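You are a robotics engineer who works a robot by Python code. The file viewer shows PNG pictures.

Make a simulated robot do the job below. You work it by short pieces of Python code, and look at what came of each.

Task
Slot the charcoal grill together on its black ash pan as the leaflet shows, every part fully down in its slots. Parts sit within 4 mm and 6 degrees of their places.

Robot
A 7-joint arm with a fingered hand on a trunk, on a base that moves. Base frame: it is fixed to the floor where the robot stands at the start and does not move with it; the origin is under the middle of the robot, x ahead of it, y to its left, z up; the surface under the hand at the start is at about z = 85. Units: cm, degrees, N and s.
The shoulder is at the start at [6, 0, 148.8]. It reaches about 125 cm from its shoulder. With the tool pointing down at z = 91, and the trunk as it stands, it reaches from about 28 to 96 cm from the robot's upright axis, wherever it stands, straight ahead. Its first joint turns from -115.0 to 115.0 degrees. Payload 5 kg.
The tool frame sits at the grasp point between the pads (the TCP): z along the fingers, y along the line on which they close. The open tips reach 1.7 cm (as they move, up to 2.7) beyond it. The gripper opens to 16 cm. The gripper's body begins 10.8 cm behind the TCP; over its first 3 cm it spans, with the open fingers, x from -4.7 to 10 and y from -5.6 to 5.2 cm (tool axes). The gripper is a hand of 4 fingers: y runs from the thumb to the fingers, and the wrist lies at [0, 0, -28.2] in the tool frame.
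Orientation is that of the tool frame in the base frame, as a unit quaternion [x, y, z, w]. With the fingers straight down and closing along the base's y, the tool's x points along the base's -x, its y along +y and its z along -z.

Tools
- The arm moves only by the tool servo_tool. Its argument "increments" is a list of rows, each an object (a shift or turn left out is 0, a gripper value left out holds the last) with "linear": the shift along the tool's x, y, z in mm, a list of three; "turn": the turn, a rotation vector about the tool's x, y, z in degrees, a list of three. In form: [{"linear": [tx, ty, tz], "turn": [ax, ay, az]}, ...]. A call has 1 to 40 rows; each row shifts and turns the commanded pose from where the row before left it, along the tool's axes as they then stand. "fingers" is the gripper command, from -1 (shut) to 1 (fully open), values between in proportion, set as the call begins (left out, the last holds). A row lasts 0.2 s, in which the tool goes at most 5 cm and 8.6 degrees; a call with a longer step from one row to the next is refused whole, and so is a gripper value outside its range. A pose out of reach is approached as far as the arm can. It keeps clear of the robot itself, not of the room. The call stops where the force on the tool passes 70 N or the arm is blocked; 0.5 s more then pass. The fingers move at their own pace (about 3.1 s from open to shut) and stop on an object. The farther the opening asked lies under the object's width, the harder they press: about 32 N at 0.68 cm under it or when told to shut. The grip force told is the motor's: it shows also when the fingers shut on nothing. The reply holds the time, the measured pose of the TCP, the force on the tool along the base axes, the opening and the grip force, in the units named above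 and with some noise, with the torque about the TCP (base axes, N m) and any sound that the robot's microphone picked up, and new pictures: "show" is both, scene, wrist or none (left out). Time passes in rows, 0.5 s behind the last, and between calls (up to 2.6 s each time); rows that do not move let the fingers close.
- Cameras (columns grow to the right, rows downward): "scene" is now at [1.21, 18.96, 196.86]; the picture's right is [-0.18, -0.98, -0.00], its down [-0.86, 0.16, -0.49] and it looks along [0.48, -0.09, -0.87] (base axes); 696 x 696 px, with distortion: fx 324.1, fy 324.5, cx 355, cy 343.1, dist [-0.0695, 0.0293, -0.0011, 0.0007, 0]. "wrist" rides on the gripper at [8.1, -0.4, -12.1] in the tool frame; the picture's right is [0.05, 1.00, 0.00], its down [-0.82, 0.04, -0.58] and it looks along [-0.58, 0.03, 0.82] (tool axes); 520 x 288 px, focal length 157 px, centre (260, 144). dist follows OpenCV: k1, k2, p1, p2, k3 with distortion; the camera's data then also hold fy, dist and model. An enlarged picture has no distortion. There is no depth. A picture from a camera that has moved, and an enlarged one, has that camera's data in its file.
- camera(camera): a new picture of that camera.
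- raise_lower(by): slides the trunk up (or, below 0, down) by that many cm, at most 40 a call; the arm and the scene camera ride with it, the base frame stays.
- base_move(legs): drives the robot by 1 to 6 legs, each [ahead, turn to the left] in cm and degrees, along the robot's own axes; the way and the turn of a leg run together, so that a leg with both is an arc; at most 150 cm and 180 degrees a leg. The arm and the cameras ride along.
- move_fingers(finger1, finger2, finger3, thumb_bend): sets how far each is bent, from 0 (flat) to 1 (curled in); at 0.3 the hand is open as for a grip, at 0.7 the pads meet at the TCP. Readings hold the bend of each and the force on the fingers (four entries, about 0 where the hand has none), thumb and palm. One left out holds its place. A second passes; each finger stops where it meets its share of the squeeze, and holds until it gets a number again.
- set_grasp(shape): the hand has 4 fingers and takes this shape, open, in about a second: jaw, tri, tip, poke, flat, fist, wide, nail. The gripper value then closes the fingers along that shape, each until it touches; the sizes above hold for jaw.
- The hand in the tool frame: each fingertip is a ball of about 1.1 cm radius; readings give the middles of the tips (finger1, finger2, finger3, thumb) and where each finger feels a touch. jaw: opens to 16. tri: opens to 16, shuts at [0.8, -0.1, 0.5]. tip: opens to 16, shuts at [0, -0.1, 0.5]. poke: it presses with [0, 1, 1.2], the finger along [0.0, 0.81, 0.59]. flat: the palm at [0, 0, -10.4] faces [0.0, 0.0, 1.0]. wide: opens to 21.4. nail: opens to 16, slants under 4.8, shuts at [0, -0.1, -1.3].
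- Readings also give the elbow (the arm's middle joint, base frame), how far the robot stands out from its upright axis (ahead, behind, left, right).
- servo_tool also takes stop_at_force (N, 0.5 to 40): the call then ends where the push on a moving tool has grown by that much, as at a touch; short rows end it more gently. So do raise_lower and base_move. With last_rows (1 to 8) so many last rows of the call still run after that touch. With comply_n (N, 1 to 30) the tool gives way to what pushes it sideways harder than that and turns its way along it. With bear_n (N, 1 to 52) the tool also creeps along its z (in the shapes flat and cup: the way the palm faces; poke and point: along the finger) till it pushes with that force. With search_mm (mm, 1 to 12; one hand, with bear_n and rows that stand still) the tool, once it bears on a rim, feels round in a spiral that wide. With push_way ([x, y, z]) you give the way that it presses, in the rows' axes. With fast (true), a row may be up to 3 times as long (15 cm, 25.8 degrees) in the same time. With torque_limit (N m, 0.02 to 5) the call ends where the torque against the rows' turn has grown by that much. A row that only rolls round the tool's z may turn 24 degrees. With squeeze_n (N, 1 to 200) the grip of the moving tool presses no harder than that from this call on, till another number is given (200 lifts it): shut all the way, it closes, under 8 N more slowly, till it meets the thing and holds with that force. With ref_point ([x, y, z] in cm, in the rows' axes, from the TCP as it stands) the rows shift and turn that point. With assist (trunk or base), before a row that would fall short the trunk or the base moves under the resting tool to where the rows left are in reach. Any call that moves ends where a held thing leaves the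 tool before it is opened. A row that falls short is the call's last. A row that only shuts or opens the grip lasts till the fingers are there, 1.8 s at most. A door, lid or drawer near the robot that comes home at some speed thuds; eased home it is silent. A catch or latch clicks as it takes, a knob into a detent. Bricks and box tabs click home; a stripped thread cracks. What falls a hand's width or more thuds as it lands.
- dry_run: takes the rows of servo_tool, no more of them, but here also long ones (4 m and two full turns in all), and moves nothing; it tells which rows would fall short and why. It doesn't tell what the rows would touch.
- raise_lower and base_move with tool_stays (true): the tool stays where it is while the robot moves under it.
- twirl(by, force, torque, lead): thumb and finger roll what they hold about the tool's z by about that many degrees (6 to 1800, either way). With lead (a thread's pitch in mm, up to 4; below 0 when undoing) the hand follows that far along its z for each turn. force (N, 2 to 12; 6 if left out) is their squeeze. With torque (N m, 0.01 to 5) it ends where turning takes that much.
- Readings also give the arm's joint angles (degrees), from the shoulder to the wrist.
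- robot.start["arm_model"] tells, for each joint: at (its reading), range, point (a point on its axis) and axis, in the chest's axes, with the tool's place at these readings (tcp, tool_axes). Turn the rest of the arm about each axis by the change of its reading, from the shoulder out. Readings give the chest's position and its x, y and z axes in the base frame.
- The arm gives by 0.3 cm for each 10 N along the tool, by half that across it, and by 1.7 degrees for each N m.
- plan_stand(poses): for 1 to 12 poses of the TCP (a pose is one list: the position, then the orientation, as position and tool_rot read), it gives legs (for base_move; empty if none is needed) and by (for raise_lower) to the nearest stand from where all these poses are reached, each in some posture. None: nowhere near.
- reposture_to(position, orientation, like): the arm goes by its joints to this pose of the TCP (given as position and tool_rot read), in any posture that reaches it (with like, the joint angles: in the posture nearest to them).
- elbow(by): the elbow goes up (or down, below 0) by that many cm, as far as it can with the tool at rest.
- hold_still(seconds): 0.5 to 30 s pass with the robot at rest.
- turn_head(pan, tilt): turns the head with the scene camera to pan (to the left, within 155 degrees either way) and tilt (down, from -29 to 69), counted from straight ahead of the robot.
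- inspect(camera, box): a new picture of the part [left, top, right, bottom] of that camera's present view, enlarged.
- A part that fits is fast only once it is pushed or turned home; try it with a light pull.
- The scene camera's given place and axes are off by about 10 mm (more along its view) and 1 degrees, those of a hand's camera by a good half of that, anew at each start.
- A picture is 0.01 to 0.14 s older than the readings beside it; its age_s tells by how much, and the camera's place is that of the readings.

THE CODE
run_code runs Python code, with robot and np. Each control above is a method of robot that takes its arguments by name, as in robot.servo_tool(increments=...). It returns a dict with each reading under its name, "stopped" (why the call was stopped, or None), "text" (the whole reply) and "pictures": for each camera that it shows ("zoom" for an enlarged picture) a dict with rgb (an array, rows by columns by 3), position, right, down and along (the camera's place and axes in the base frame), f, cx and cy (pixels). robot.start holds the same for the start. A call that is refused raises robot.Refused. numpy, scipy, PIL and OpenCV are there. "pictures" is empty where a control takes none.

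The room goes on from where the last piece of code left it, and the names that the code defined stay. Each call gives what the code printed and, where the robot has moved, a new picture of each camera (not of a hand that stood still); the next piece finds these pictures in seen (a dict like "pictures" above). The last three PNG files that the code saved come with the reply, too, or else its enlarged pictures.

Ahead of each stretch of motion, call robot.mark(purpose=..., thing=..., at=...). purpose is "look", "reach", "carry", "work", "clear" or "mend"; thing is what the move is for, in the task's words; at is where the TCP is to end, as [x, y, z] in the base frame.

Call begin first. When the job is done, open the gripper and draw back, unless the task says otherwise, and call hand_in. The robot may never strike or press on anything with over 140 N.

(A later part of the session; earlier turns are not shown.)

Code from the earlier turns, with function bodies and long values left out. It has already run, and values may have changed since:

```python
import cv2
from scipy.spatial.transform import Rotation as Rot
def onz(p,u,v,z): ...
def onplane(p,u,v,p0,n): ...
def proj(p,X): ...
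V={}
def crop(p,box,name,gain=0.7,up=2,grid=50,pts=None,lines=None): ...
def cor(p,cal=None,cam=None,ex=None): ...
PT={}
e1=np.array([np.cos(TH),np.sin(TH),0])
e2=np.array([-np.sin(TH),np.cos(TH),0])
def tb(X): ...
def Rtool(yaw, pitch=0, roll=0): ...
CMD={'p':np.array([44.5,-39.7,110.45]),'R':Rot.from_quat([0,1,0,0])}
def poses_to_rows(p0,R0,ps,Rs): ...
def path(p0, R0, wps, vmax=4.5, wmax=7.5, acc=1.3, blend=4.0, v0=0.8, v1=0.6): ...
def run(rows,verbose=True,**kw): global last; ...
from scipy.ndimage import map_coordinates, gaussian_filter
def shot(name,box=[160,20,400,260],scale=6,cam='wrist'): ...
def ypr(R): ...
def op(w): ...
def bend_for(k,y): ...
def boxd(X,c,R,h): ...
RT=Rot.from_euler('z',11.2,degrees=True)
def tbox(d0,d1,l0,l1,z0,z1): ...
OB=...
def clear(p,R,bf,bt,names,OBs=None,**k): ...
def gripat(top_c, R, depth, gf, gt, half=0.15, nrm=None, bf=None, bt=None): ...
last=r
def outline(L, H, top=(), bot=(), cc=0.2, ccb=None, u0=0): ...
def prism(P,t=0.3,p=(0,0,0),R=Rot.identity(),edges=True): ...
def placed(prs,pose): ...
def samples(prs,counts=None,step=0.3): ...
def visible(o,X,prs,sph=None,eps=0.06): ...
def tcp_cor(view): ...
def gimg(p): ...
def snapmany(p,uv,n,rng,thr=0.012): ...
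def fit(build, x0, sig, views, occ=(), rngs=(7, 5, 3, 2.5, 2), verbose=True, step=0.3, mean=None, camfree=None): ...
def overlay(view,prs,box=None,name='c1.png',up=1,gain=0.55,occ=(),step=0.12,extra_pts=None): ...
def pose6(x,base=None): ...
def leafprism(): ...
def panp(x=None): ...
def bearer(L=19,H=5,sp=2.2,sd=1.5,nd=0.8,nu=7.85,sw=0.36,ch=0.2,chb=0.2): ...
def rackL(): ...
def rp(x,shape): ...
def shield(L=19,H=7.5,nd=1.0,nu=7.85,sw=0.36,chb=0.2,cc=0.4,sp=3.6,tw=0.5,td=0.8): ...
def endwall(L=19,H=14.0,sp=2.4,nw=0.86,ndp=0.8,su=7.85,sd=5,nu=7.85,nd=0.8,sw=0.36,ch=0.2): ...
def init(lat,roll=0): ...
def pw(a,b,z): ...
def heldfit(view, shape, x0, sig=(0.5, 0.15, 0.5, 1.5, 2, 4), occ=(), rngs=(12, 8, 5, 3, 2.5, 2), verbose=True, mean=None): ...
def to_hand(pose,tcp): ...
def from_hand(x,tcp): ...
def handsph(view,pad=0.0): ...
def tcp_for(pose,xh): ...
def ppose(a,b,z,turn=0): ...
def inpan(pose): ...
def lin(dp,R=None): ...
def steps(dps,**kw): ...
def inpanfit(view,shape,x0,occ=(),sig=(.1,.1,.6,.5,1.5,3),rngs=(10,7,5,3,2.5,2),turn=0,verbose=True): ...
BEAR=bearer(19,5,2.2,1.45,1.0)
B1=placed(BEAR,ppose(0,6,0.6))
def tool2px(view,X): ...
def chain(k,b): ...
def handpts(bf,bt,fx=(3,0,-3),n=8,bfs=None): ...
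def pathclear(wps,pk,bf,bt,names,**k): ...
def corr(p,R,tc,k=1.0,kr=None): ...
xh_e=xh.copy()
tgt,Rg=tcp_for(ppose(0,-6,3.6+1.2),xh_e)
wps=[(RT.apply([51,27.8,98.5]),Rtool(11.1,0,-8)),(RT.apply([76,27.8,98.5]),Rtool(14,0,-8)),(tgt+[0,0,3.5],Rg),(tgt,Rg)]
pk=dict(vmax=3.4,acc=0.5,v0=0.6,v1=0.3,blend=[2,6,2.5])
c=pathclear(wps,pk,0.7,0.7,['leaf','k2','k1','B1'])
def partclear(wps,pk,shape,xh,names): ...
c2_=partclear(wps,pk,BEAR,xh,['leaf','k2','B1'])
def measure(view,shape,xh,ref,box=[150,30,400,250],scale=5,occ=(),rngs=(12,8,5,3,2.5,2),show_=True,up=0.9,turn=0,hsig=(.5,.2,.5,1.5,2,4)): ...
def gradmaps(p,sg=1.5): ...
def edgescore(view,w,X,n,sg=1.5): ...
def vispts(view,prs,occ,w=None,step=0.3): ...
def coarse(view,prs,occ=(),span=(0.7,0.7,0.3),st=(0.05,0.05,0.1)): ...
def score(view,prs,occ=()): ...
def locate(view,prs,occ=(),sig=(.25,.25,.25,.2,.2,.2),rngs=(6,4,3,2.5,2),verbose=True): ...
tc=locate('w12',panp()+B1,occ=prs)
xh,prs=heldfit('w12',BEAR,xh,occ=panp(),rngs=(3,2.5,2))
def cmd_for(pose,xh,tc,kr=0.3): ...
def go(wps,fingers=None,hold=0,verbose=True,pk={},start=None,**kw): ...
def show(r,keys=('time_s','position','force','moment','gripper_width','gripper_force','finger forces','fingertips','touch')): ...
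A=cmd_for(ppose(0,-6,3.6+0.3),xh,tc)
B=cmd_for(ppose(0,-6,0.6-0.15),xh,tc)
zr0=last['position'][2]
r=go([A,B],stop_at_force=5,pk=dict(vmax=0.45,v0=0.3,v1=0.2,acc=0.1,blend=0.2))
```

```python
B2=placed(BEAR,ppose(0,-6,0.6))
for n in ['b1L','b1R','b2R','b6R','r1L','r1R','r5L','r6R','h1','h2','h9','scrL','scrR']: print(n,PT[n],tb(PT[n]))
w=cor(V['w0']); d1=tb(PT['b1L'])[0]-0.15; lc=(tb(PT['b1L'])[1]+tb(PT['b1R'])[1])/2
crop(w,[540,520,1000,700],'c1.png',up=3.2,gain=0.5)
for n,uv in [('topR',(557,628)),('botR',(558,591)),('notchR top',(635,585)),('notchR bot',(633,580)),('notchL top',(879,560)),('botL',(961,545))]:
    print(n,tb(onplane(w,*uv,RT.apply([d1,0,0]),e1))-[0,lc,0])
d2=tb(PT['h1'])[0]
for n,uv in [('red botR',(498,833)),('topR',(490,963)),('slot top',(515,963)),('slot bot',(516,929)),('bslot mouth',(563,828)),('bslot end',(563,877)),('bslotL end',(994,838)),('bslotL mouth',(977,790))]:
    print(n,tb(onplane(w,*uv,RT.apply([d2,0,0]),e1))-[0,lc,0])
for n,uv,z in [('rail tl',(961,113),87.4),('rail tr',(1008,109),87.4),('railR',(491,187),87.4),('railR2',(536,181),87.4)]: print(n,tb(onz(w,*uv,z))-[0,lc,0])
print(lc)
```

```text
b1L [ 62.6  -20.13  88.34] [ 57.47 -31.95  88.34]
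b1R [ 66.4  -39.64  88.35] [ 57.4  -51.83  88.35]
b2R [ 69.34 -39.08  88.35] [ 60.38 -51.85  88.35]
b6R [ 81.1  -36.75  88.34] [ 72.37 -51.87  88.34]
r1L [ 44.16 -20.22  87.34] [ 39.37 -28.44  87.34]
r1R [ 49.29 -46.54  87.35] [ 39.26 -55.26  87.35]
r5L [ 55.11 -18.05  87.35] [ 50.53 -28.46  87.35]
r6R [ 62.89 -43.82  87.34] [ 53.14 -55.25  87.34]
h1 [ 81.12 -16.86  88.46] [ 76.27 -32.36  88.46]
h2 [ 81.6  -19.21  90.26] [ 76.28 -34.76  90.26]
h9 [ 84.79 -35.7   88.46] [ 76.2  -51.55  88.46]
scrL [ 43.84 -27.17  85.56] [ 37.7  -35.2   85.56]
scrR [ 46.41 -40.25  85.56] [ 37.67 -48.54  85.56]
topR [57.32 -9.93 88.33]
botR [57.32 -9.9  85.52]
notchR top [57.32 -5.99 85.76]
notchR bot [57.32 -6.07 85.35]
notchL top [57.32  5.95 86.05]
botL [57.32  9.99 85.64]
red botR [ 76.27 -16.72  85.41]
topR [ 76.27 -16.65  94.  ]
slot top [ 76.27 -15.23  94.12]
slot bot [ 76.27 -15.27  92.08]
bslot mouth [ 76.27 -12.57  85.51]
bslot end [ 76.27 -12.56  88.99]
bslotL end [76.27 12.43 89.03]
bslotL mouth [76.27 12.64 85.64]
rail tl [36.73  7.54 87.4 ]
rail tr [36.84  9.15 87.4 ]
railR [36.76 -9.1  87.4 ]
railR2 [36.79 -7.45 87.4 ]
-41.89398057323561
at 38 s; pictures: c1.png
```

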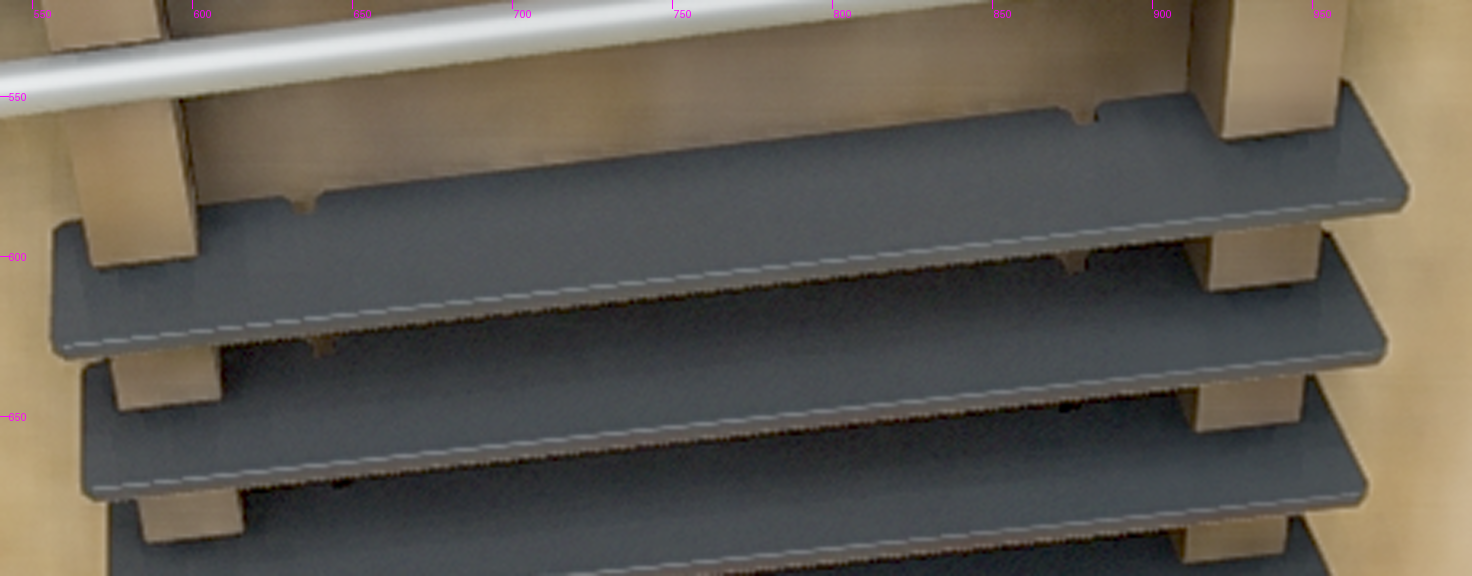

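```python
def barshape(L=20,H=3,nd=0.6,cc=0.2): return [prism(outline(L,H,bot=[(-6,0.36,nd,0.2),(6,0.36,nd,0.2)],cc=cc))]
def redshape(L=33.4,H=8.6,bd=3.5,tu=15.3,td=2.0,cc=0.3): return [prism(outline(L,H,bot=[(-12.5,0.36,bd,0.2),(12.5,0.36,bd,0.2)],top=[(-tu,0.36,td,0.2),(tu,0.36,td,0.2)],cc=cc))]
def rackR(): return [prism(outline(47,1.95,cc=0),1.6,RT.apply([60.2,-41.89+a,85.45]),RT,edges=False) for a in (-8.3,8.3)]
YR=11.05-90
def initR(d): return [*RT.apply([d,-41.89,85.45]),YR,0]
sg5=[.2,.2,.1,.5,2]
reds=rp(initR(76.42),redshape())+rp(initR(80.9),redshape())
def bb(x): return sum([rp([*(np.array(x[:3])+k*x[5]*np.array([-np.sin(np.radians(x[3])),np.cos(np.radians(x[3])),0])),x[3],x[4]],barshape(*x[6:])) for k in range(6)],[])
def hs_none(v,pad=0): return None
V['w0']['rd']={k:v for k,v in robot.start.items() if k!='pictures'}
xbar=fit(bb,initR(57.43)+[3.0,20,3,0.6,0.2],sg5+[.05,.1,.2,.2,.1],['s0','w0'],occ=rackR()+reds+[leafprism()],rngs=(5,4,3,2.5,2,2))
xr=fit(lambda x:rp(x[:5],redshape(*x[10:]))+rp(x[5:10],redshape(*x[10:])),initR(76.42)+initR(80.9)+[33.4,8.6,3.5,15.3,2.0,0.3],sg5*2+[.2,.3,.2,.1,.2,.1],['s0','w0'],occ=rackR()+bb(xbar)+[leafprism()],rngs=(7,5,4,3,2.5,2,2))
overlay('w0',bb(xbar)+rp(xr[:5],redshape(*xr[10:]))+rp(xr[5:10],redshape(*xr[10:])),occ=rackR(),up=2)
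```

```text
n {'s0': 1077, 'w0': 1050} med|r| 0.35 x [64.459, -29.885, 85.495, -78.952, 1.426, 2.989, 19.925, 3.052, 0.547, 0.156] sd [0.018, 0.009, 0.026, 0.031, 0.394, 0.002, 0.016, 0.031, 0.05, 0.022]
n {'s0': 606, 'w0': 419} med|r| 0.21 x [83.047, -26.23, 85.527, -78.953, 0.205, 86.994, -25.485, 85.481, -78.971, -1.666, 33.324, 8.617, 3.554, 15.187, 1.999, 0.24] sd [0.021, 0.009, 0.025, 0.042, 0.188, 0.051, 0.015, 0.033, 0.057, 0.35, 0.024, 0.029, 0.07, 0.013, 0.051, 0.039]
at 38 s; pictures: c1.png
```

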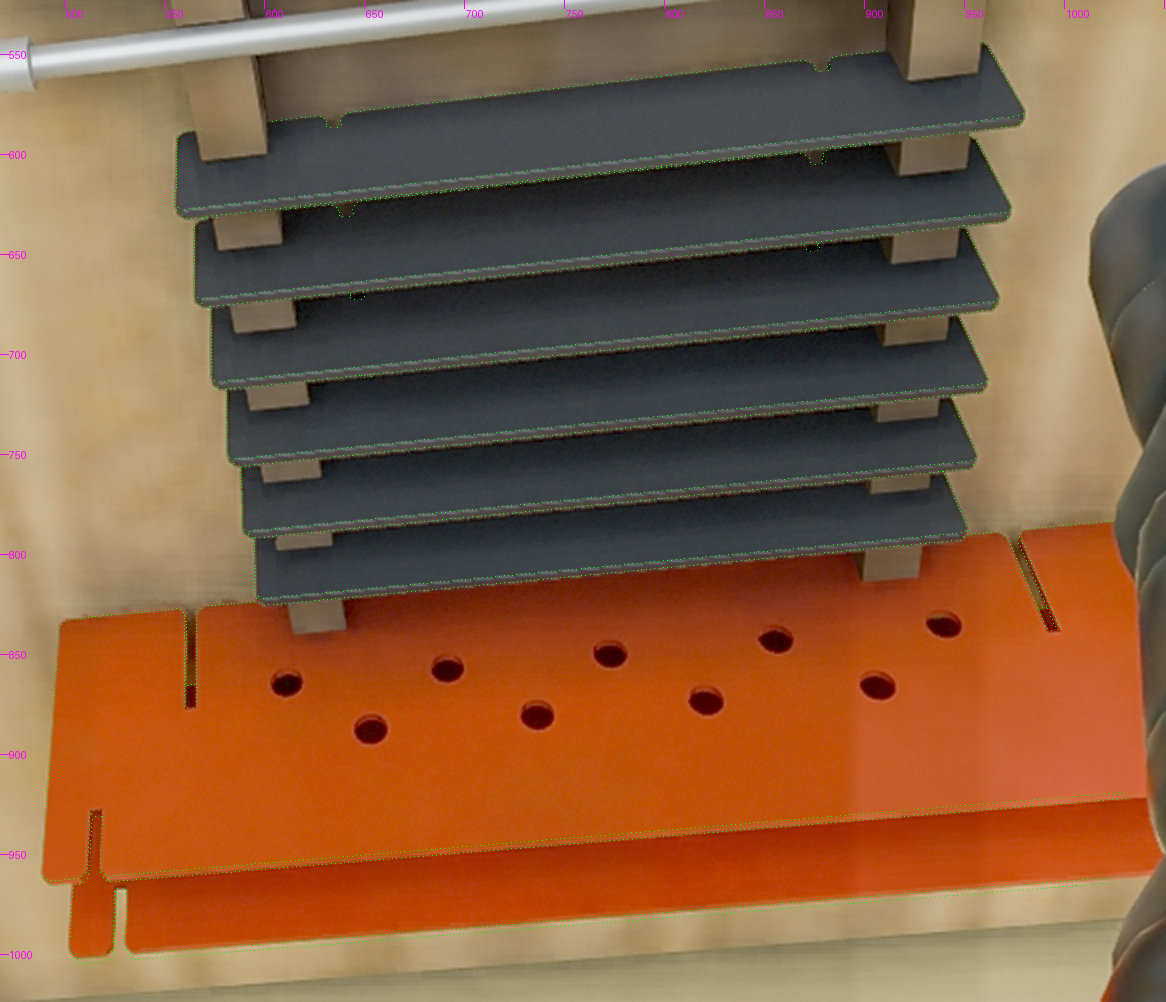

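```python
BAR=barshape(20,3.0,0.55,0.2); RED=redshape(33.4,8.6,3.55,15.2,2.0,0.2)
nR=np.array([np.cos(np.radians(11.05)),np.sin(np.radians(11.05)),0])
BARS={k:np.array([*(xbar[:3]+k*3.0*nR),-78.95,0.7]) for k in range(6)}
for k in BARS: BARS[k][:3]+=-nR*0.03
R1,R2=xr[:5].copy(),xr[5:10].copy()
def obox(x,L,H,t=0.3):
    p,R=pose6([*x[:4],0,x[4]]); return (p+R.apply([0,0,H/2]),R,np.array([L/2,t/2,H/2]))
for k in BARS: OB['b%d'%k]=obox(BARS[k],20,3)
OB['R1']=obox(R1,33.4,8.6); OB['R2']=obox(R2,33.4,8.6)
OB['rod6']=tbox(52.8,53.65,-56,-27.8,86.95,87.75); OB['baseR']=tbox(36.7,84,-51,-32.8,85,85.45)
OB['B2']=(ppose(0,-6,3.1)[0],ppose(0,-6,3.1)[1],np.array([9.5,0.15,2.5]))
def topc(x,H): p,R=pose6([*x[:4],0,x[4]]); return p+R.apply([0,0,H])
def grip2(top,R,df,w,bias=0.0):
    # opening w (as commanded); shallower ball centre df under the top; plate midway (+bias toward the fingers)
    bf=bend_for('f',1.08+(w-0.05)/2); bt=bend_for('t',-1.32-(w-0.05)/2)
    p,_,_,gap,dz=gripat(top,R,df,1,1,bf=bf,bt=bt); n=R.apply([0,1,0]); n[2]=0; n/=np.linalg.norm(n)
    return p-n*bias,bf,bt,gap,dz
for k in (0,1,4,5):
  for roll in ((-13,-16,-19) if k<2 else (-16,-20,-24,-28)):
    R=Rtool(-78.95,0,roll); p,bf,bt,gap,dz=grip2(topc(BARS[k],3),R,0.35,0.8 if roll>-22 else 1.1,0.05)
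    print(k,roll,p,'gap %.2f dz %.2f'%(gap,dz),clear(p,R,bf,bt,['b%d'%min(k+1,5),'rod6','baseR','R1']))
R=Rtool(-78.95,0,-16); p,bf,bt,gap,dz=grip2(topc(BARS[0],3),R,0.35,0.8,0.05)
wps=[(CMD['p']+[0,0,3.5],CMD['R']),(RT.apply([78,2,99]),Rtool(-10,0,-9)),(RT.apply([73,-33,99]),Rtool(-70,0,-12)),(p+[0,0,6],R),(p+[0,0,2.2],R)]
pk=dict(vmax=4.2,acc=0.6,v0=0.5,v1=0.3,blend=[1.5,6,6,2])
c=pathclear(wps,pk,bf,bt,['leaf','B1','B2','R1','R2','b0','b1'])
```

```text
0 -13 [ 64.23 -29.93  88.41] gap 0.40 dz 0.50 {'b1': -0.07, 'rod6': 0.15, 'baseR': 0.43, 'R1': 14.06}
0 -16 [ 64.2  -29.94  88.33] gap 0.37 dz 0.66 {'b1': 0.0, 'rod6': -0.01, 'baseR': 0.27, 'R1': 14.41}
0 -19 [ 64.17 -29.94  88.25] gap 0.33 dz 0.82 {'b1': 0.08, 'rod6': -0.2, 'baseR': 0.11, 'R1': 14.77}
1 -13 [ 67.17 -29.36  88.41] gap 0.40 dz 0.50 {'b2': -0.07, 'rod6': 2.23, 'baseR': 0.43, 'R1': 11.06}
1 -16 [ 67.14 -29.36  88.33] gap 0.37 dz 0.66 {'b2': 0.0, 'rod6': 1.89, 'baseR': 0.27, 'R1': 11.41}
1 -19 [ 67.12 -29.37  88.25] gap 0.33 dz 0.82 {'b2': 0.08, 'rod6': 1.55, 'baseR': 0.11, 'R1': 11.77}
4 -16 [ 75.98 -27.64  88.33] gap 0.37 dz 0.66 {'b5': 0.0, 'rod6': 8.38, 'baseR': 0.27, 'R1': 2.43}
4 -20 [ 75.94 -27.64  88.22] gap 0.32 dz 0.87 {'b5': 0.1, 'rod6': 7.92, 'baseR': 0.06, 'R1': 2.92}
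4 -24 [ 75.91 -27.65  88.04] gap 0.55 dz 1.25 {'b5': 0.07, 'rod6': 7.45, 'baseR': -0.3, 'R1': 3.28}
4 -28 [ 75.88 -27.66  87.92] gap 0.46 dz 1.47 {'b5': 0.17, 'rod6': 7.09, 'baseR': -0.25, 'R1': 3.5}
5 -16 [ 78.92 -27.06  88.33] gap 0.37 dz 0.66 {'b5': 0.13, 'rod6': 11.18, 'baseR': 0.27, 'R1': -0.47}
5 -20 [ 78.89 -27.07  88.22] gap 0.32 dz 0.87 {'b5': 0.11, 'rod6': 10.76, 'baseR': 0.06, 'R1': 0.0}
5 -24 [ 78.86 -27.07  88.04] gap 0.55 dz 1.25 {'b5': 0.22, 'rod6': 10.34, 'baseR': -0.3, 'R1': 0.28}
5 -28 [ 78.82 -27.08  87.92] gap 0.46 dz 1.47 {'b5': 0.17, 'rod6': 9.99, 'baseR': -0.25, 'R1': 0.5}
rows 26 clearance {'leaf': 1.85, 'B1': 7.9, 'B2': -0.01, 'R1': 3.09, 'R2': 4.47, 'b0': 0.64, 'b1': 1.22}
at 38 s; pictures: none, as the robot has not moved
```

```python
R=Rtool(-78.95,0,-15); p,bf,bt,gap,dz=grip2(topc(BARS[0],3),R,0.38,0.8,0.05)
wps=[(CMD['p']+[0,0,3.5],CMD['R']),(RT.apply([79,0,99]),Rtool(-12,0,-9)),(RT.apply([75,-37,99]),Rtool(-72,0,-11)),(p+[0,0,6],R),(p+[0,0,2.2],R)]
c=pathclear(wps,pk,bf,bt,['leaf','B1','R1','R2','b0','b1'])
if c['leaf']>3:
    robot.mark(purpose='clear',thing='second yellow bearer',at=[float(x) for x in wps[0][0]])
    r=run([{},{}],fingers=op(0.8))
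    robot.mark(purpose='reach',thing='first black bar',at=[float(x) for x in p])
    r=go(wps,pk=pk,hold=1)
    shot('w14',[150,10,410,230],5)
    def rightrack(bars): return sum([rp(BARS[k],BAR) for k in bars],[])+rp(R1,RED)+rp(R2,RED)
    tc=locate('w14',rightrack(range(6)),occ=rackR())
    overlay('w14',rightrack(range(6)),occ=rackR(),box=[0,0,1300,1100],up=0.9)
```

```text
rows 26 clearance {'leaf': 4.13, 'B1': 7.91, 'R1': 2.67, 'R2': 3.27, 'b0': 0.66, 'b1': 1.21}
stopped: None | ypr [16.11 -1.79  9.36] | time_s 39.9 | position [75.95, 28.38, 89.98] | force [-0.1, 0.6, 0.0] | moment [-0.01, -0.03, 0.01] | gripper_width 0.74 | gripper_force 0.0 | finger forces [0.0, 0.0, 0.0, 0.0, 0.0, 0.0] | fingertips [[2.97, 1.4, 0.64], [0.01, 1.45, 0.62], [-3.03, 1.48, 0.63], [0.04, -1.57, 0.37]]
   extra: {'mean force': [0.45, 1.1, 0.31]}
stopped: None | ypr [-78.86   0.11  14.79] | time_s 45.5 | position [64.29, -29.74, 90.59] | force [0.6, -0.3, -0.9] | moment [0.01, -0.03, -0.04] | gripper_width 0.82 | gripper_force 0.0 | finger forces [0.0, 0.0, 0.0, 0.0, 0.0, 0.0] | fingertips [[2.97, 1.4, 0.64], [-0.02, 1.32, 0.7], [-3.03, 1.48, 0.63], [0.06, -1.68, 0.42]]
   cmd [ 64.21 -29.93  90.53] err [0.08 0.19 0.06] rot err [0.07 0.23 0.09]
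n {'w14': 586} med|r| 0.40 x [-0.091, 0.222, -0.14, -0.018, -0.166, -0.049] sd [0.01, 0.022, 0.02, 0.063, 0.056, 0.031]
  score 0.88 tcp [ 64.26 -29.72  90.52] [-79.11   0.1   14.93] tcp-cmd [ 0.06  0.22 -0.01]
at 46 s; pictures: scene, wrist, c1.png
```

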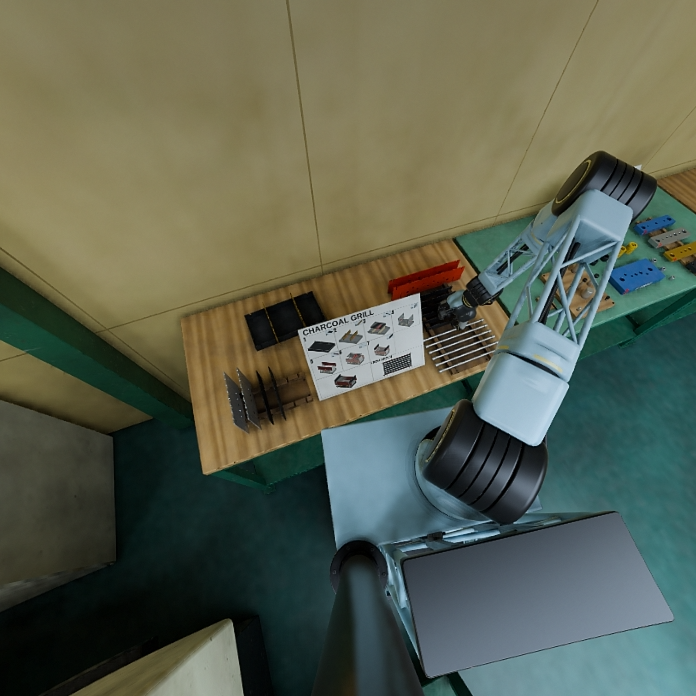

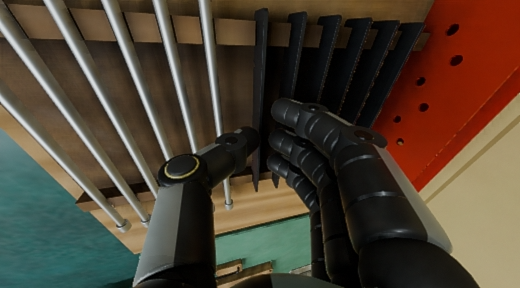

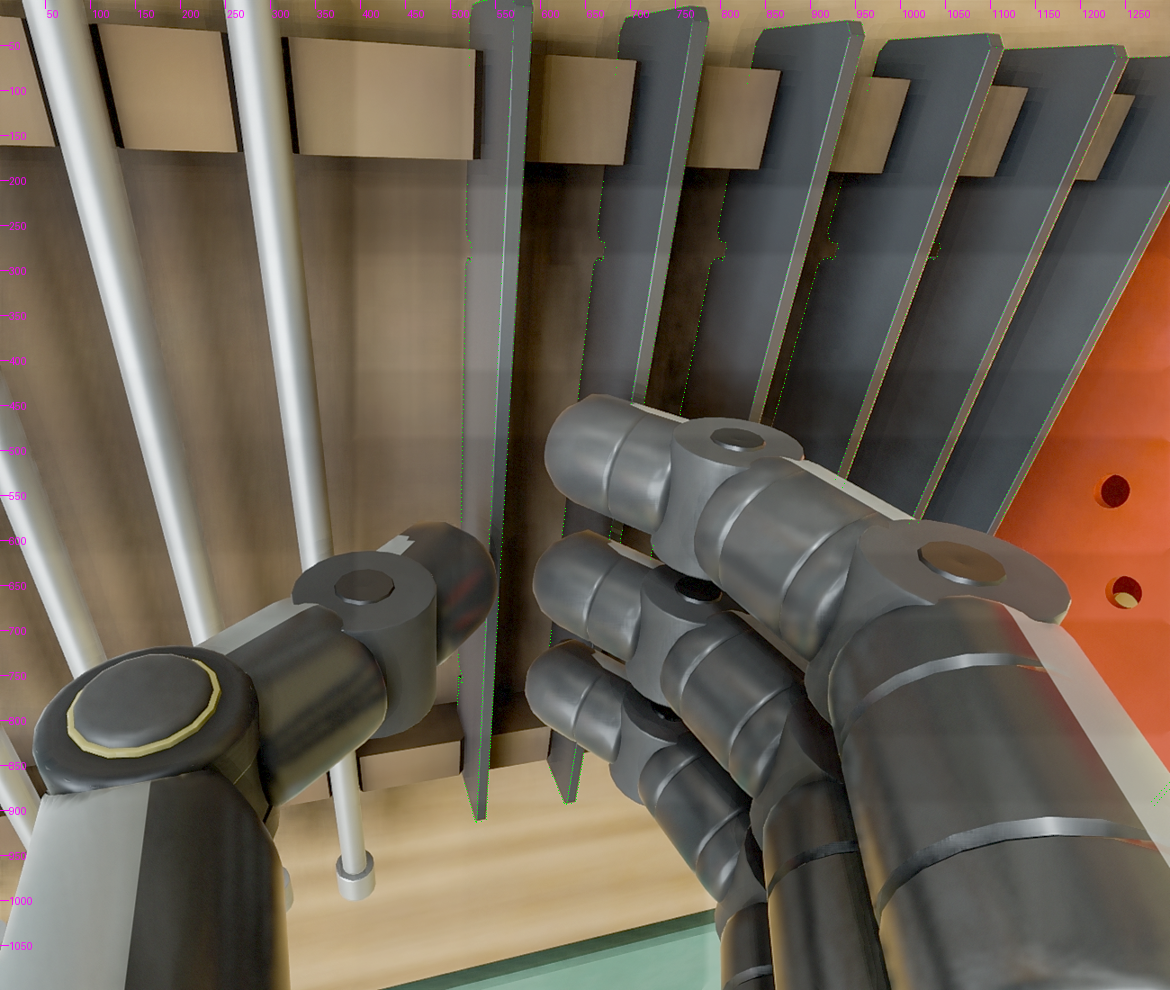

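```python
for k in range(5):
    others=rightrack([j for j in range(6) if j!=k])
    BARS[k]=fit(lambda x:rp(x,BAR),BARS[k],[.1,.1,.05,.3,1],['w14','w0','s0'],occ=rackR()+others+[leafprism()],rngs=(3,2.5,2)); OB['b%d'%k]=obox(BARS[k],20,3)
OFFB=0.8
p,bf,bt,gap,dz=grip2(topc(BARS[0],3)+e2*OFFB,R,0.38,0.8,0.05); print(p,clear(p,R,bf,bt,['b1','rod6','baseR']))
def pick(p,R,tc,pose,shape,thing,dest,view,squeeze=22,lift=3.5,k=0.9,box=[205,0,310,240],verbose=True,rngs=(25,18,12,8,5,3,2.5,2)):
    pc,Rc=corr(p,R,tc,k,0.5)
    r=go([(pc+[0,0,1.3],Rc),(pc,Rc)],stop_at_force=6,pk=dict(vmax=0.5,v0=0.5,v1=0.3,blend=0.3))
    if r['stopped']: return None
    r=run([{}],fingers=-1,squeeze_n=squeeze)
    xh=to_hand(pose,(p,R)); print('expected in hand',xh)
    robot.mark(purpose='carry',thing=thing,at=[float(x) for x in tcp_for(dest,xh)[0]])
    r=go([(pc+[0,0,lift],Rc)],pk=dict(vmax=1.0,acc=0.3,v0=0.4,v1=0.6))
    shot(view,box,6)
    xh,prs=heldfit(view,shape,xh,rngs=rngs,sig=(.4,.3,.4,1.5,2,6))
    print('score',score(view,prs)); overlay(view,prs,up=1)
    return xh
def rpose(x): return pose6([*x[:4],0,x[4]])
ZBAR=5.6-1.45-0.55
xh=pick(p,R,tc,rpose(BARS[0]),BAR,'first black bar',ppose(5.5,0,ZBAR,-90),'w15')
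```

```text
n {'w14': 167, 'w0': 211, 's0': 217} med|r| 0.38 x [64.407, -29.89, 85.558, -78.943, 0.54] sd [0.009, 0.015, 0.015, 0.029, 0.13]
n {'w14': 106, 'w0': 212, 's0': 193} med|r| 0.37 x [67.365, -29.318, 85.518, -78.911, 0.556] sd [0.011, 0.006, 0.017, 0.038, 0.161]
n {'w14': 80, 'w0': 161, 's0': 183} med|r| 0.37 x [70.314, -28.742, 85.508, -78.936, 0.727] sd [0.016, 0.007, 0.023, 0.053, 0.221]
n {'w14': 93, 'w0': 154, 's0': 175} med|r| 0.36 x [73.263, -28.167, 85.505, -78.96, 0.893] sd [0.019, 0.008, 0.023, 0.059, 0.281]
n {'w14': 83, 'w0': 152, 's0': 158} med|r| 0.36 x [76.199, -27.593, 85.5, -79.0, 0.769] sd [0.023, 0.009, 0.023, 0.068, 0.43]
[ 64.04 -29.15  88.39] {'b1': -0.0, 'rod6': 0.05, 'baseR': 0.36}
stopped: None | ypr [-78.88  -0.05  14.77] | time_s 47.1 | position [64.11, -29.01, 88.45] | force [-0.3, 0.0, 1.0] | moment [0.0, -0.03, 0.0] | gripper_width 0.82 | gripper_force 0.0 | finger forces [0.1, 0.0, 0.3, 0.1, 0.0, 0.0] | fingertips [[2.97, 1.4, 0.64], [-0.02, 1.32, 0.7], [-3.03, 1.48, 0.63], [0.06, -1.68, 0.42]]
   cmd [ 63.99 -29.34  88.4 ] err [0.12 0.33 0.05] rot err [-0.05  0.26 -0.01]
stopped: None | ypr [-78.88  -0.05  14.77] | time_s 48.0 | position [64.08, -29.01, 88.41] | force [0.5, -0.1, 0.6] | moment [0.04, 0.0, -0.05] | gripper_width 0.0 | gripper_force 21.7 | finger forces [3.7, 4.1, 2.6, 0.0, 9.7, 0.1] | fingertips [[2.99, 0.9, 0.63], [0.04, 0.92, 0.67], [-3.04, 0.94, 0.56], [-0.01, -1.17, 0.44]] | touch [[3.01, 0.1, 0.49], [-0.02, 0.13, 0.53], [-3.03, 0.01, 0.38], [0.01, -0.18, 0.64]]
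   extra: {'mean force': [0.42, 0.28, 0.33]}
expected in hand [ -0.8   -0.52   2.8    0.01   0.   -14.46]
stopped: None | ypr [-78.86   0.11  14.79] | time_s 49.5 | position [64.16, -29.35, 91.93] | force [0.8, -0.4, -1.0] | moment [-0.01, 0.0, -0.02] | gripper_width 0.0 | gripper_force 21.9 | finger forces [6.1, 6.9, 5.9, 0.0, 19.2, 0.1] | fingertips [[2.99, 0.9, 0.63], [0.04, 0.92, 0.67], [-3.02, 0.98, 0.63], [-0.01, -1.17, 0.44]] | touch [[2.95, 0.12, 0.53], [0.06, 0.12, 0.59], [-2.96, 0.15, 0.39], [-0.03, -0.23, 0.47]]
   cmd [ 63.99 -29.34  91.9 ] err [ 0.17 -0.01  0.03] rot err [0.11 0.28 0.01]
n {'w15': 132} med|r| 0.16 x [-0.894, -0.483, 2.838, 0.492, 0.015, -16.038] sd [0.009, 0.005, 0.061, 0.032, 0.394, 0.158]
score 0.6594899216024441
at 49 s; pictures: scene, wrist, c1.png
```

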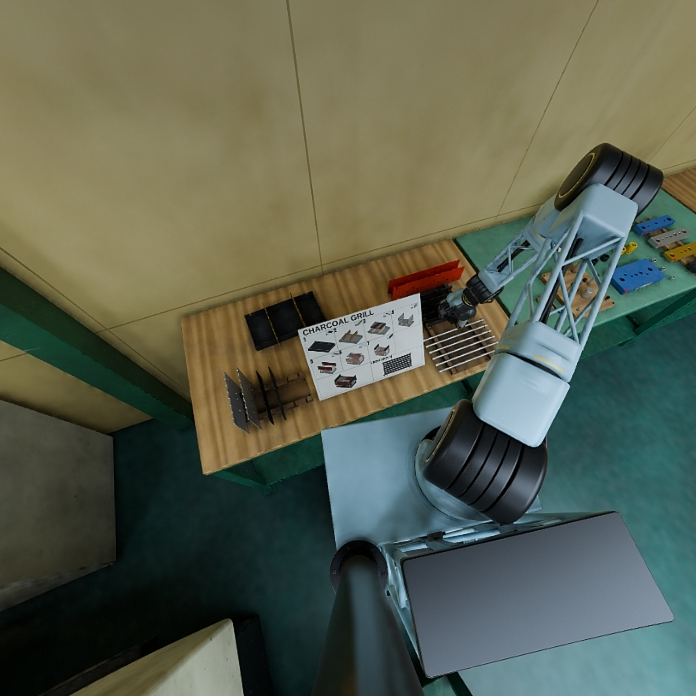

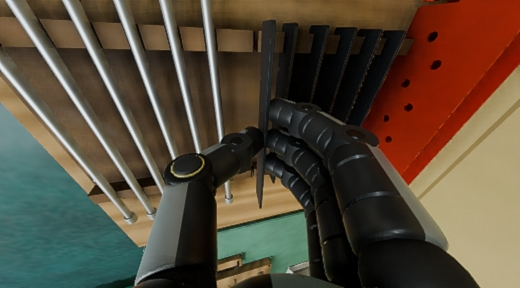

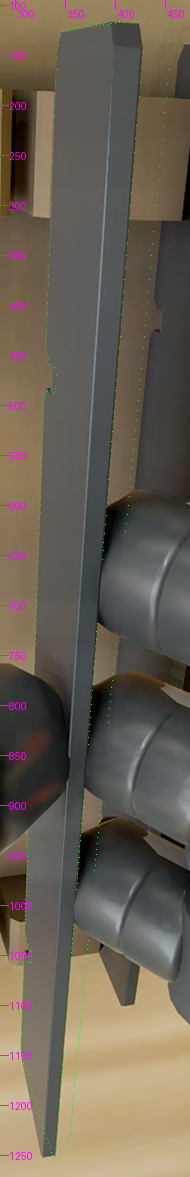

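```python
def about_pinch(x,droll=0,dyaw=0,dpitch=0,d=(0,0,0)):
    I=(np.zeros(3),Rot.identity()); p,R=from_hand(x,I); c=np.array([0,-0.05,0.5])
    dR=Rot.from_euler('x',-droll,degrees=True)*Rot.from_euler('z',-dyaw,degrees=True)*Rot.from_euler('y',dpitch,degrees=True)
    return to_hand((c+dR.apply(p-c)+np.array(d),dR*R),I)
def heldsearch(view,shape,x0,occ=(),rolls=None,sig=(.4,.2,.4,1.5,1.5,4),verbose=True,top=4):
    p_,R_=tcp_cor(view); w=cor(V[view]); cands=[]
    rolls=np.arange(-2,10.1,1.0) if rolls is None else rolls
    for dr in rolls:
        x1=about_pinch(x0,dr); prs=placed(shape,from_hand(x1,(p_,R_))); X,n=vispts(view,prs,occ,step=0.5); Xt=R_.inv().apply(X-p_)
        g=np.stack(np.meshgrid(np.arange(-2,2.01,0.4),np.arange(-.2,.21,.04),np.arange(-.3,.31,.1),np.arange(-.2,.21,.1),indexing='ij'),-1).reshape(-1,4)
        Y=Xt[None]+np.stack([g[:,3],g[:,1],g[:,2]],1)[:,None,:]; Y[...,1]+=-np.radians(g[:,0])[:,None]*Xt[None,:,0]
        sc=edgescore(view,w,p_+(Y.reshape(-1,3)@R_.as_matrix().T).reshape(Y.shape),n,2.0); i=sc.argmax()
        cands.append((sc[i],about_pinch(x1,0,g[i,0],0,(g[i,3],g[i,1],g[i,2]))))
    cands.sort(key=lambda c:-c[0]); res=[]
    for sc,x1 in cands[:top]:
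        x,prs=heldfit(view,shape,x1,occ=occ,rngs=(5,3,2.5,2),sig=sig,verbose=False); res.append((score(view,prs,occ),x))
    res.sort(key=lambda c:-c[0]); x,prs=heldfit(view,shape,res[0][1],occ=occ,rngs=(2,2),sig=sig,verbose=verbose)
    if verbose: print('  held scores',[round(s,2) for s,_ in res])
    return x,prs
x0=to_hand(rpose(BARS[0]),(p,R)); print(about_pinch(x0,3))
xh,prs=heldsearch('w15',BAR,x0); overlay('w15',prs,up=1)
```

```text
[ -0.8   -0.4    2.82   0.01   0.   -11.46]
n {'w15': 194} med|r| 0.20 x [-0.917, -0.477, 2.92, 0.508, -0.043, -10.383] sd [0.006, 0.004, 0.044, 0.023, 0.249, 0.122]
  held scores [0.91, 0.91, 0.91, 0.91]
at 49 s; pictures: c1.png
```

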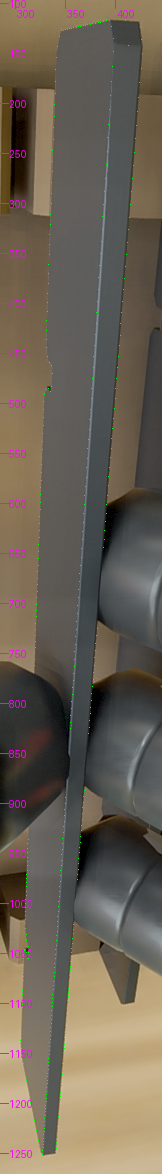

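```python
def measure(view,shape,xh,ref,box=[150,10,400,230],scale=5,occ=(),show_=True,up=0.8,turn=0,rolls=np.arange(-3,4.1,1.0),obox_=None):
    shot(view,box,scale)
    xh,prs=heldsearch(view,shape,xh,occ=list(occ),rolls=rolls,verbose=False,top=3)
    tc=locate(view,ref,occ=prs+list(occ))
    xh,prs=heldfit(view,shape,xh,occ=list(ref)+list(occ),rngs=(2.5,2))
    p,R=from_hand(xh,tc); q=inpan((p,R)); q[3]=(q[3]-turn+180)%360-180; print('held score %.2f'%score(view,prs,ref),'part in pan',q)
    if show_: overlay(view,ref+prs,up=up,occ=occ,box=obox_)
    return xh,tc
GR=panp()+B1+B2
def carry_right_to_pan(shape,xh_e,a,zhover,names,zc=99.0,partnames=None):
    tgt,Rg=tcp_for(ppose(a,0,zhover,-90),xh_e); d0=tb(CMD['p'])[0]; dt=tb(tgt)[0]
    wps=[(np.array([*(CMD['p']+e1*max(0,(73-d0)*0.45))[:2],zc]),CMD['R']),(RT.apply([max(75,d0),-35,zc]),Rtool(-78,0,-10)),(RT.apply([dt-1,tb(tgt)[1]-7,max(zc-1.5,tgt[2]+3)]),Rg),(tgt+[0,0,1.6],Rg),(tgt,Rg)]
    pk=dict(vmax=4.2,acc=0.55,v0=0.6,v1=0.3,blend=[3,6,5,0.8])
    c=pathclear(wps,pk,0.7,0.7,names); c2=partclear(wps,pk,shape,xh_e,partnames or names)
    return wps,pk,c,c2
xe=about_pinch(xh,2.0)
wps,pk,c,c2=carry_right_to_pan(BAR,xe,5.5,5.6+0.9,['leaf','R1','R2','B1','B2','b1','b5'])
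if c['leaf']>3 and min(c2.values())>0.7:
    r=go(wps,pk=pk,hold=1)
    xh,tc=measure('w16',BAR,xe,GR,turn=-90)
```

```text
rows 27 clearance {'leaf': 4.34, 'R1': 2.28, 'R2': 2.76, 'B1': 2.44, 'B2': 3.77, 'b1': 2.35, 'b5': 8.14}
part clearance {'leaf': 10.13, 'R1': 1.68, 'R2': 1.38, 'B1': 0.93, 'B2': 0.93, 'b1': 2.14, 'b5': 7.52}
stopped: None | ypr [-76.    -0.17   8.72] | time_s 55.3 | position [82.47, 37.47, 94.44] | force [-0.6, -0.2, -1.1] | moment [0.0, 0.01, -0.02] | gripper_width 0.0 | gripper_force 22.2 | finger forces [5.9, 7.9, 5.3, 0.0, 19.0, 0.1] | fingertips [[3.02, 0.87, 0.55], [0.01, 0.88, 0.56], [-2.91, 1.03, 0.55], [-0.01, -1.17, 0.44]] | touch [[3.01, 0.01, 0.47], [0.01, 0.09, 0.51], [-3.12, 0.02, 0.54], [0.0, -0.19, 0.52]]
   cmd [82.14 37.29 94.38] err [0.33 0.18 0.06] rot err [-0.21 -0.4  -0.29]
n {'w16': 416} med|r| 0.24 x [-0.076, 0.222, 0.054, -0.124, 0.123, 0.027] sd [0.022, 0.013, 0.013, 0.043, 0.067, 0.021]
  score 0.91 tcp [82.16 37.46 94.46] [-76.    -0.1    8.48] tcp-cmd [0.02 0.18 0.08]
n {'w16': 175} med|r| 0.28 x [-0.942, -0.439, 3.142, 1.162, -0.615, -9.952] sd [0.033, 0.006, 0.105, 0.038, 0.632, 0.189]
held score 0.80 part in pan [ 5.55  0.13  6.37  0.29 -0.88 -1.47]
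at 55 s; pictures: scene, wrist, c1.png
```

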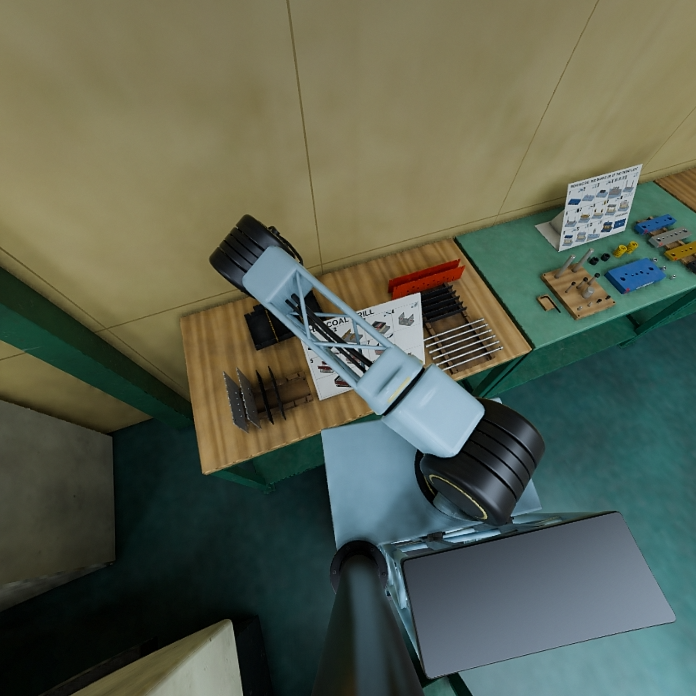

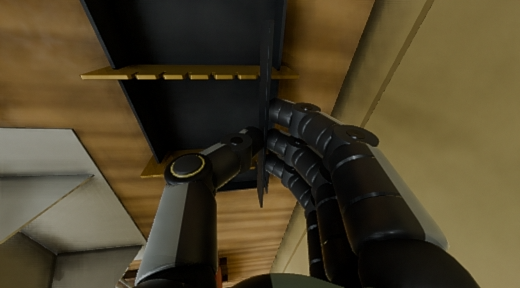

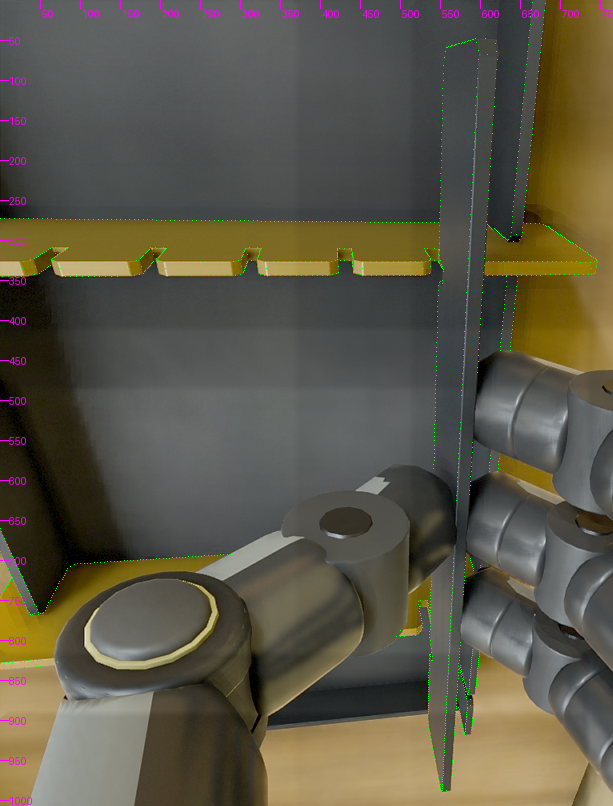

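```python
xh,prs=heldfit('w16',BAR,xh,occ=GR,rngs=(2.5,2),sig=(.05,.1,.05,1.5,0.3,3),mean=np.array([-0.92,-0.44,2.98,1.1,0.1,-9.5]))
print(inpan(from_hand(xh,tc)))
def insert(a,b,zfrom,zto,turn,xh,tc,force=5,vmax=0.45):
    A=cmd_for(ppose(a,b,zfrom,turn),xh,tc); B=cmd_for(ppose(a,b,zto,turn),xh,tc)
    z0=inpan(from_hand(xh,tc))[2]; zr0=last['position'][2]
    r=go([A,B],stop_at_force=force,pk=dict(vmax=vmax,v0=0.3,v1=0.2,acc=0.1,blend=0.2))
    print('part z by reading %.2f'%(z0-(zr0-r['position'][2])),'aim',zto); return r
r=insert(5.5,0,5.6+0.1,ZBAR-0.1,-90,xh,tc)
xh2,tc2=measure('w17',BAR,xh,GR,turn=-90,rolls=np.arange(-1,3.1,1.0))
```

```text
n {'w16': 177} med|r| 0.32 x [-0.919, -0.44, 3.002, 1.196, 0.163, -9.78] sd [0.022, 0.006, 0.037, 0.027, 0.225, 0.145]
[  5.53   0.15   6.51 -89.56  -0.11  -1.3 ]
stopped: stopped in row 8: the force on the tool changed by as much a | ypr [-76.48  -0.09   9.71] | time_s 57.7 | position [82.35, 37.27, 91.53] | force [-2.1, 0.0, -0.4] | moment [-0.04, -0.02, 0.01] | gripper_width 0.0 | gripper_force 22.6 | finger forces [6.1, 7.7, 5.3, 0.0, 20.8, 0.1] | fingertips [[3.02, 0.87, 0.55], [0.01, 0.88, 0.56], [-2.91, 1.03, 0.55], [0.03, -1.23, 0.3]] | touch [[3.08, -0.06, 0.55], [0.01, 0.14, 0.52], [-3.1, 0.09, 0.46], [-0.03, -0.23, 0.52]]
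   cmd [82.09 37.11 91.47] err [0.26 0.16 0.06] rot err [-0.19  0.17 -0.13]
part z by reading 3.60 aim 3.4999999999999996
n {'w17': 382} med|r| 0.33 x [-0.273, 0.226, -0.004, -0.069, -0.113, 0.006] sd [0.02, 0.011, 0.012, 0.043, 0.074, 0.021]
  score 0.90 tcp [82.15 37.33 91.6 ] [-76.5   -0.07   9.71] tcp-cmd [0.06 0.22 0.13]
n {'w17': 157} med|r| 0.18 x [-1.015, -0.437, 3.189, 1.231, -0.981, -10.003] sd [0.073, 0.008, 0.123, 0.041, 0.653, 0.209]
held score 0.77 part in pan [ 5.58 -0.07  3.47 -0.23 -1.24 -0.3 ]
at 58 s; pictures: scene, wrist, c1.png
```

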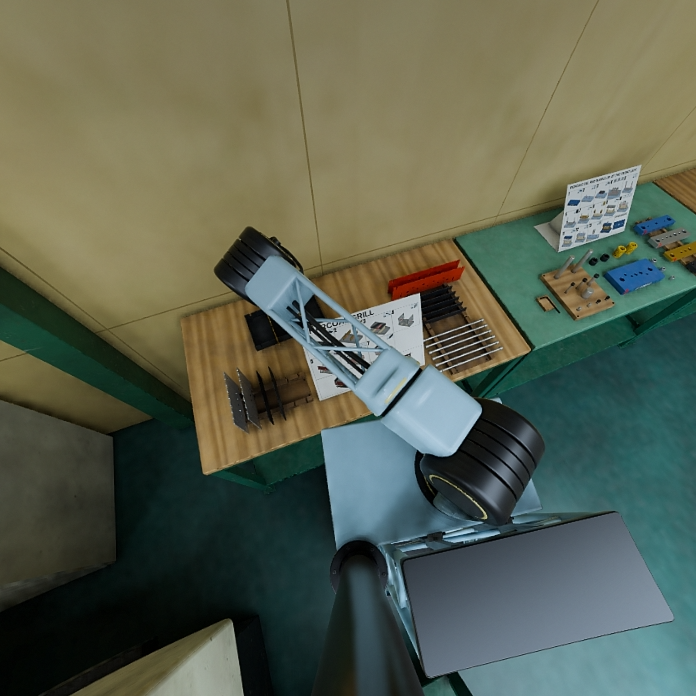

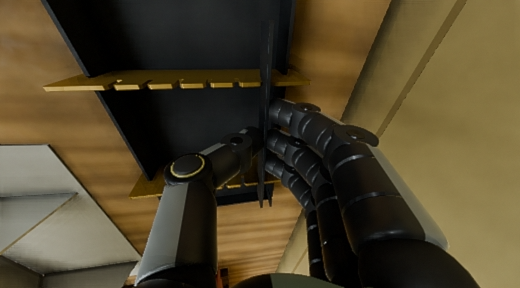

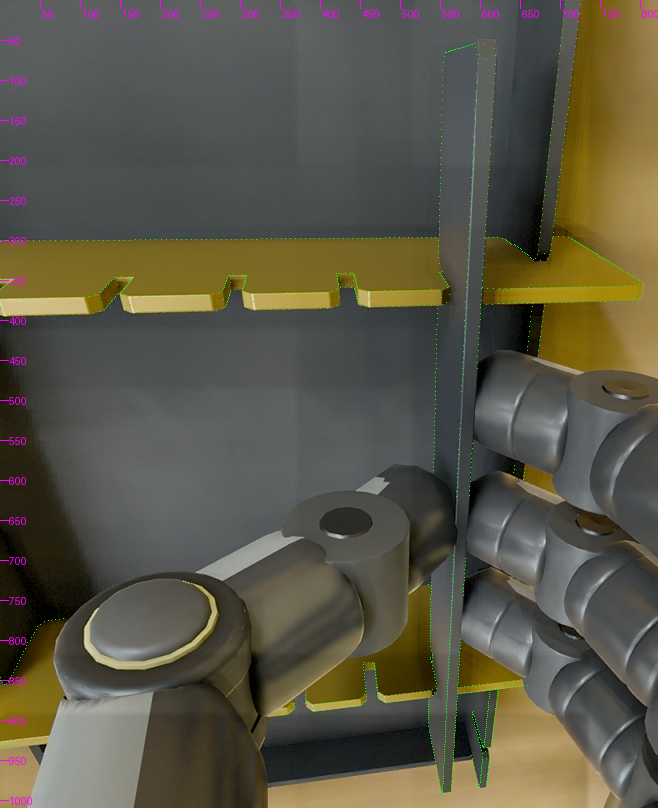

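```python
ZBAR=3.6
GB={}
def add_bar(a):
    GB[a]=placed(BAR,ppose(a,0,ZBAR,-90)); p,R=ppose(a,0,ZBAR+1.5,-90); OB['gb%.1f'%a]=(p,R,np.array([10,0.15,1.5]))
def grill(): return panp()+B1+B2+sum(GB.values(),[])
add_bar(5.5)
for z in (4.6,4.8,5.0,5.2):
    pp,RR=tcp_for(ppose(3.3,0,z,-90),np.array([-0.92,-0.44,3.0,1.2,0.1,-9.8])); print(z,'shut',clear(pp,RR,0.71,0.71,['gb5.5','B1']),'open .8',clear(pp,RR,bend_for('f',1.44),bend_for('t',-1.65),['gb5.5']),'open .6',clear(pp,RR,bend_for('f',1.34),bend_for('t',-1.57),['gb5.5']))
def bar_grip(k):
    roll=-15 if k<5 else -21
    R=Rtool(-78.95,0,roll); p,bf,bt,gap,dz=grip2(topc(BARS[k],3)+e2*OFFB,R,0.38 if k<5 else 0.28,0.8,0.05); return p,R,bf,bt
def to_right_rack(p,R,bf,bt,names,zc=99,hover=2.2,rise=3.5):
    d0=tb(CMD['p'])[0]; dt=tb(p)[0]
    wps=[(CMD['p']+[0,0,rise],CMD['R']),(RT.apply([max(d0-2,76),4,max(zc,CMD['p'][2]+rise)]),Rtool(-77,0,-10)),(RT.apply([max(75,dt+1),-35,zc]),Rtool(-78.5,0,-11)),(p+[0,0,hover+4],R),(p+[0,0,hover],R)]
    pk=dict(vmax=4.4,acc=0.6,v0=0.5,v1=0.3,blend=[1.7,6,6,2])
    return wps,pk,pathclear(wps,pk,bf,bt,names)
ORD=['first','second','third','fourth','fifth','sixth']
robot.mark(purpose='clear',thing='first black bar',at=[float(x) for x in CMD['p']+[0,0,3.5]])
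r=run([{},{}],fingers=op(0.8))
shot('w18',[150,10,400,230],5); tc=locate('w18',grill())
x,_=inpanfit('w18',BAR,[5.5,0,3.6,0,0,0],occ=GR,turn=-90,sig=(.05,.05,.5,.3,.3,2),rngs=(4,3,2))
k=1; p,R,bf,bt=bar_grip(k)
wps,pk,c=to_right_rack(p,R,bf,bt,['leaf','R1','R2','b1','b2','B2'])
if c['leaf']>3 and abs(x[2]-3.6)<0.25:
    robot.mark(purpose='reach',thing=ORD[k]+' black bar',at=[float(x) for x in p])
    r=go(wps,pk=pk,hold=1)
    shot('w19',[150,0,410,220],5); tc=locate('w19',rightrack(range(k,6)),occ=rackR())
    shot('s19',[238,275,338,365],6,'scene'); locate('s19',GR,occ=[leafprism()]+sum(GB.values(),[]),sig=(.3,.3,.1,.02,.02,.1),verbose=False)
    x,prs=inpanfit('s19',BAR,[5.5,0,3.6,0,0,0],occ=GR,turn=-90,sig=(.03,.05,.5,.2,1,1),rngs=(4,3,2))
    overlay('s19',grill(),occ=[leafprism()],up=2.2,gain=0.5)
```

```text
4.6 shut {'gb5.5': 0.09, 'B1': 1.4} open .8 {'gb5.5': -0.23} open .6 {'gb5.5': -0.17}
4.8 shut {'gb5.5': 0.2, 'B1': 1.45} open .8 {'gb5.5': -0.06} open .6 {'gb5.5': -0.02}
5.0 shut {'gb5.5': 0.33, 'B1': 1.51} open .8 {'gb5.5': 0.07} open .6 {'gb5.5': 0.15}
5.2 shut {'gb5.5': 0.47, 'B1': 1.6} open .8 {'gb5.5': 0.17} open .6 {'gb5.5': 0.25}
stopped: None | ypr [-76.48   0.     9.64] | time_s 59.1 | position [82.36, 37.31, 91.58] | force [0.0, 0.8, 0.4] | moment [0.03, 0.03, 0.0] | gripper_width 0.72 | gripper_force 0.0 | finger forces [0.0, 0.0, 0.0, 0.0, 0.1, 0.0] | fingertips [[3.04, 1.49, 0.56], [0.06, 1.39, 0.75], [-3.03, 1.43, 0.62], [-0.04, -1.62, 0.43]]
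   extra: {'mean force': [-0.46, -0.09, 0.2]}
n {'w18': 560} med|r| 0.56 x [-0.334, 0.134, 0.042, 0.063, -0.395, 0.065] sd [0.016, 0.012, 0.012, 0.047, 0.07, 0.02]
  score 0.84 tcp [82.12 37.24 91.54] [-76.48  -0.02  10.11] tcp-cmd [0.03 0.13 0.07]
n {'w18': 185} med|r| 0.29 x [5.528, -0.001, 3.646, 0.039, -0.152, 0.46] sd [0.011, 0.023, 0.052, 0.065, 0.26, 0.167]
rows 26 clearance {'leaf': 3.55, 'R1': 2.43, 'R2': 3.18, 'b1': 0.66, 'b2': 1.21, 'B2': 2.63}
stopped: None | ypr [-79.1    0.02  15.19] | time_s 64.8 | position [67.24, -28.52, 90.74] | force [0.0, -0.5, -0.2] | moment [0.0, -0.01, 0.01] | gripper_width 0.77 | gripper_force 0.1 | finger forces [0.0, 0.1, 0.1, 0.0, 0.1, 0.0] | fingertips [[3.04, 1.49, 0.56], [0.06, 1.39, 0.75], [-3.03, 1.43, 0.62], [-0.04, -1.62, 0.43]]
   cmd [ 67.   -28.58  90.55] err [0.24 0.06 0.19] rot err [ 0.06 -0.18 -0.15]
n {'w19': 564} med|r| 0.34 x [-0.074, 0.128, 0.011, -0.03, -0.137, -0.11] sd [0.009, 0.017, 0.018, 0.052, 0.047, 0.027]
  score 0.88 tcp [ 67.27 -28.36  90.79] [-79.15   0.04  15.22] tcp-cmd [0.27 0.21 0.23]
n {'s19': 220} med|r| 0.23 x [5.502, 0.023, 3.705, -0.003, -0.034, 0.405] sd [0.03, 0.026, 0.046, 0.192, 0.279, 0.395]
at 65 s; pictures: scene, wrist, c1.png
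```

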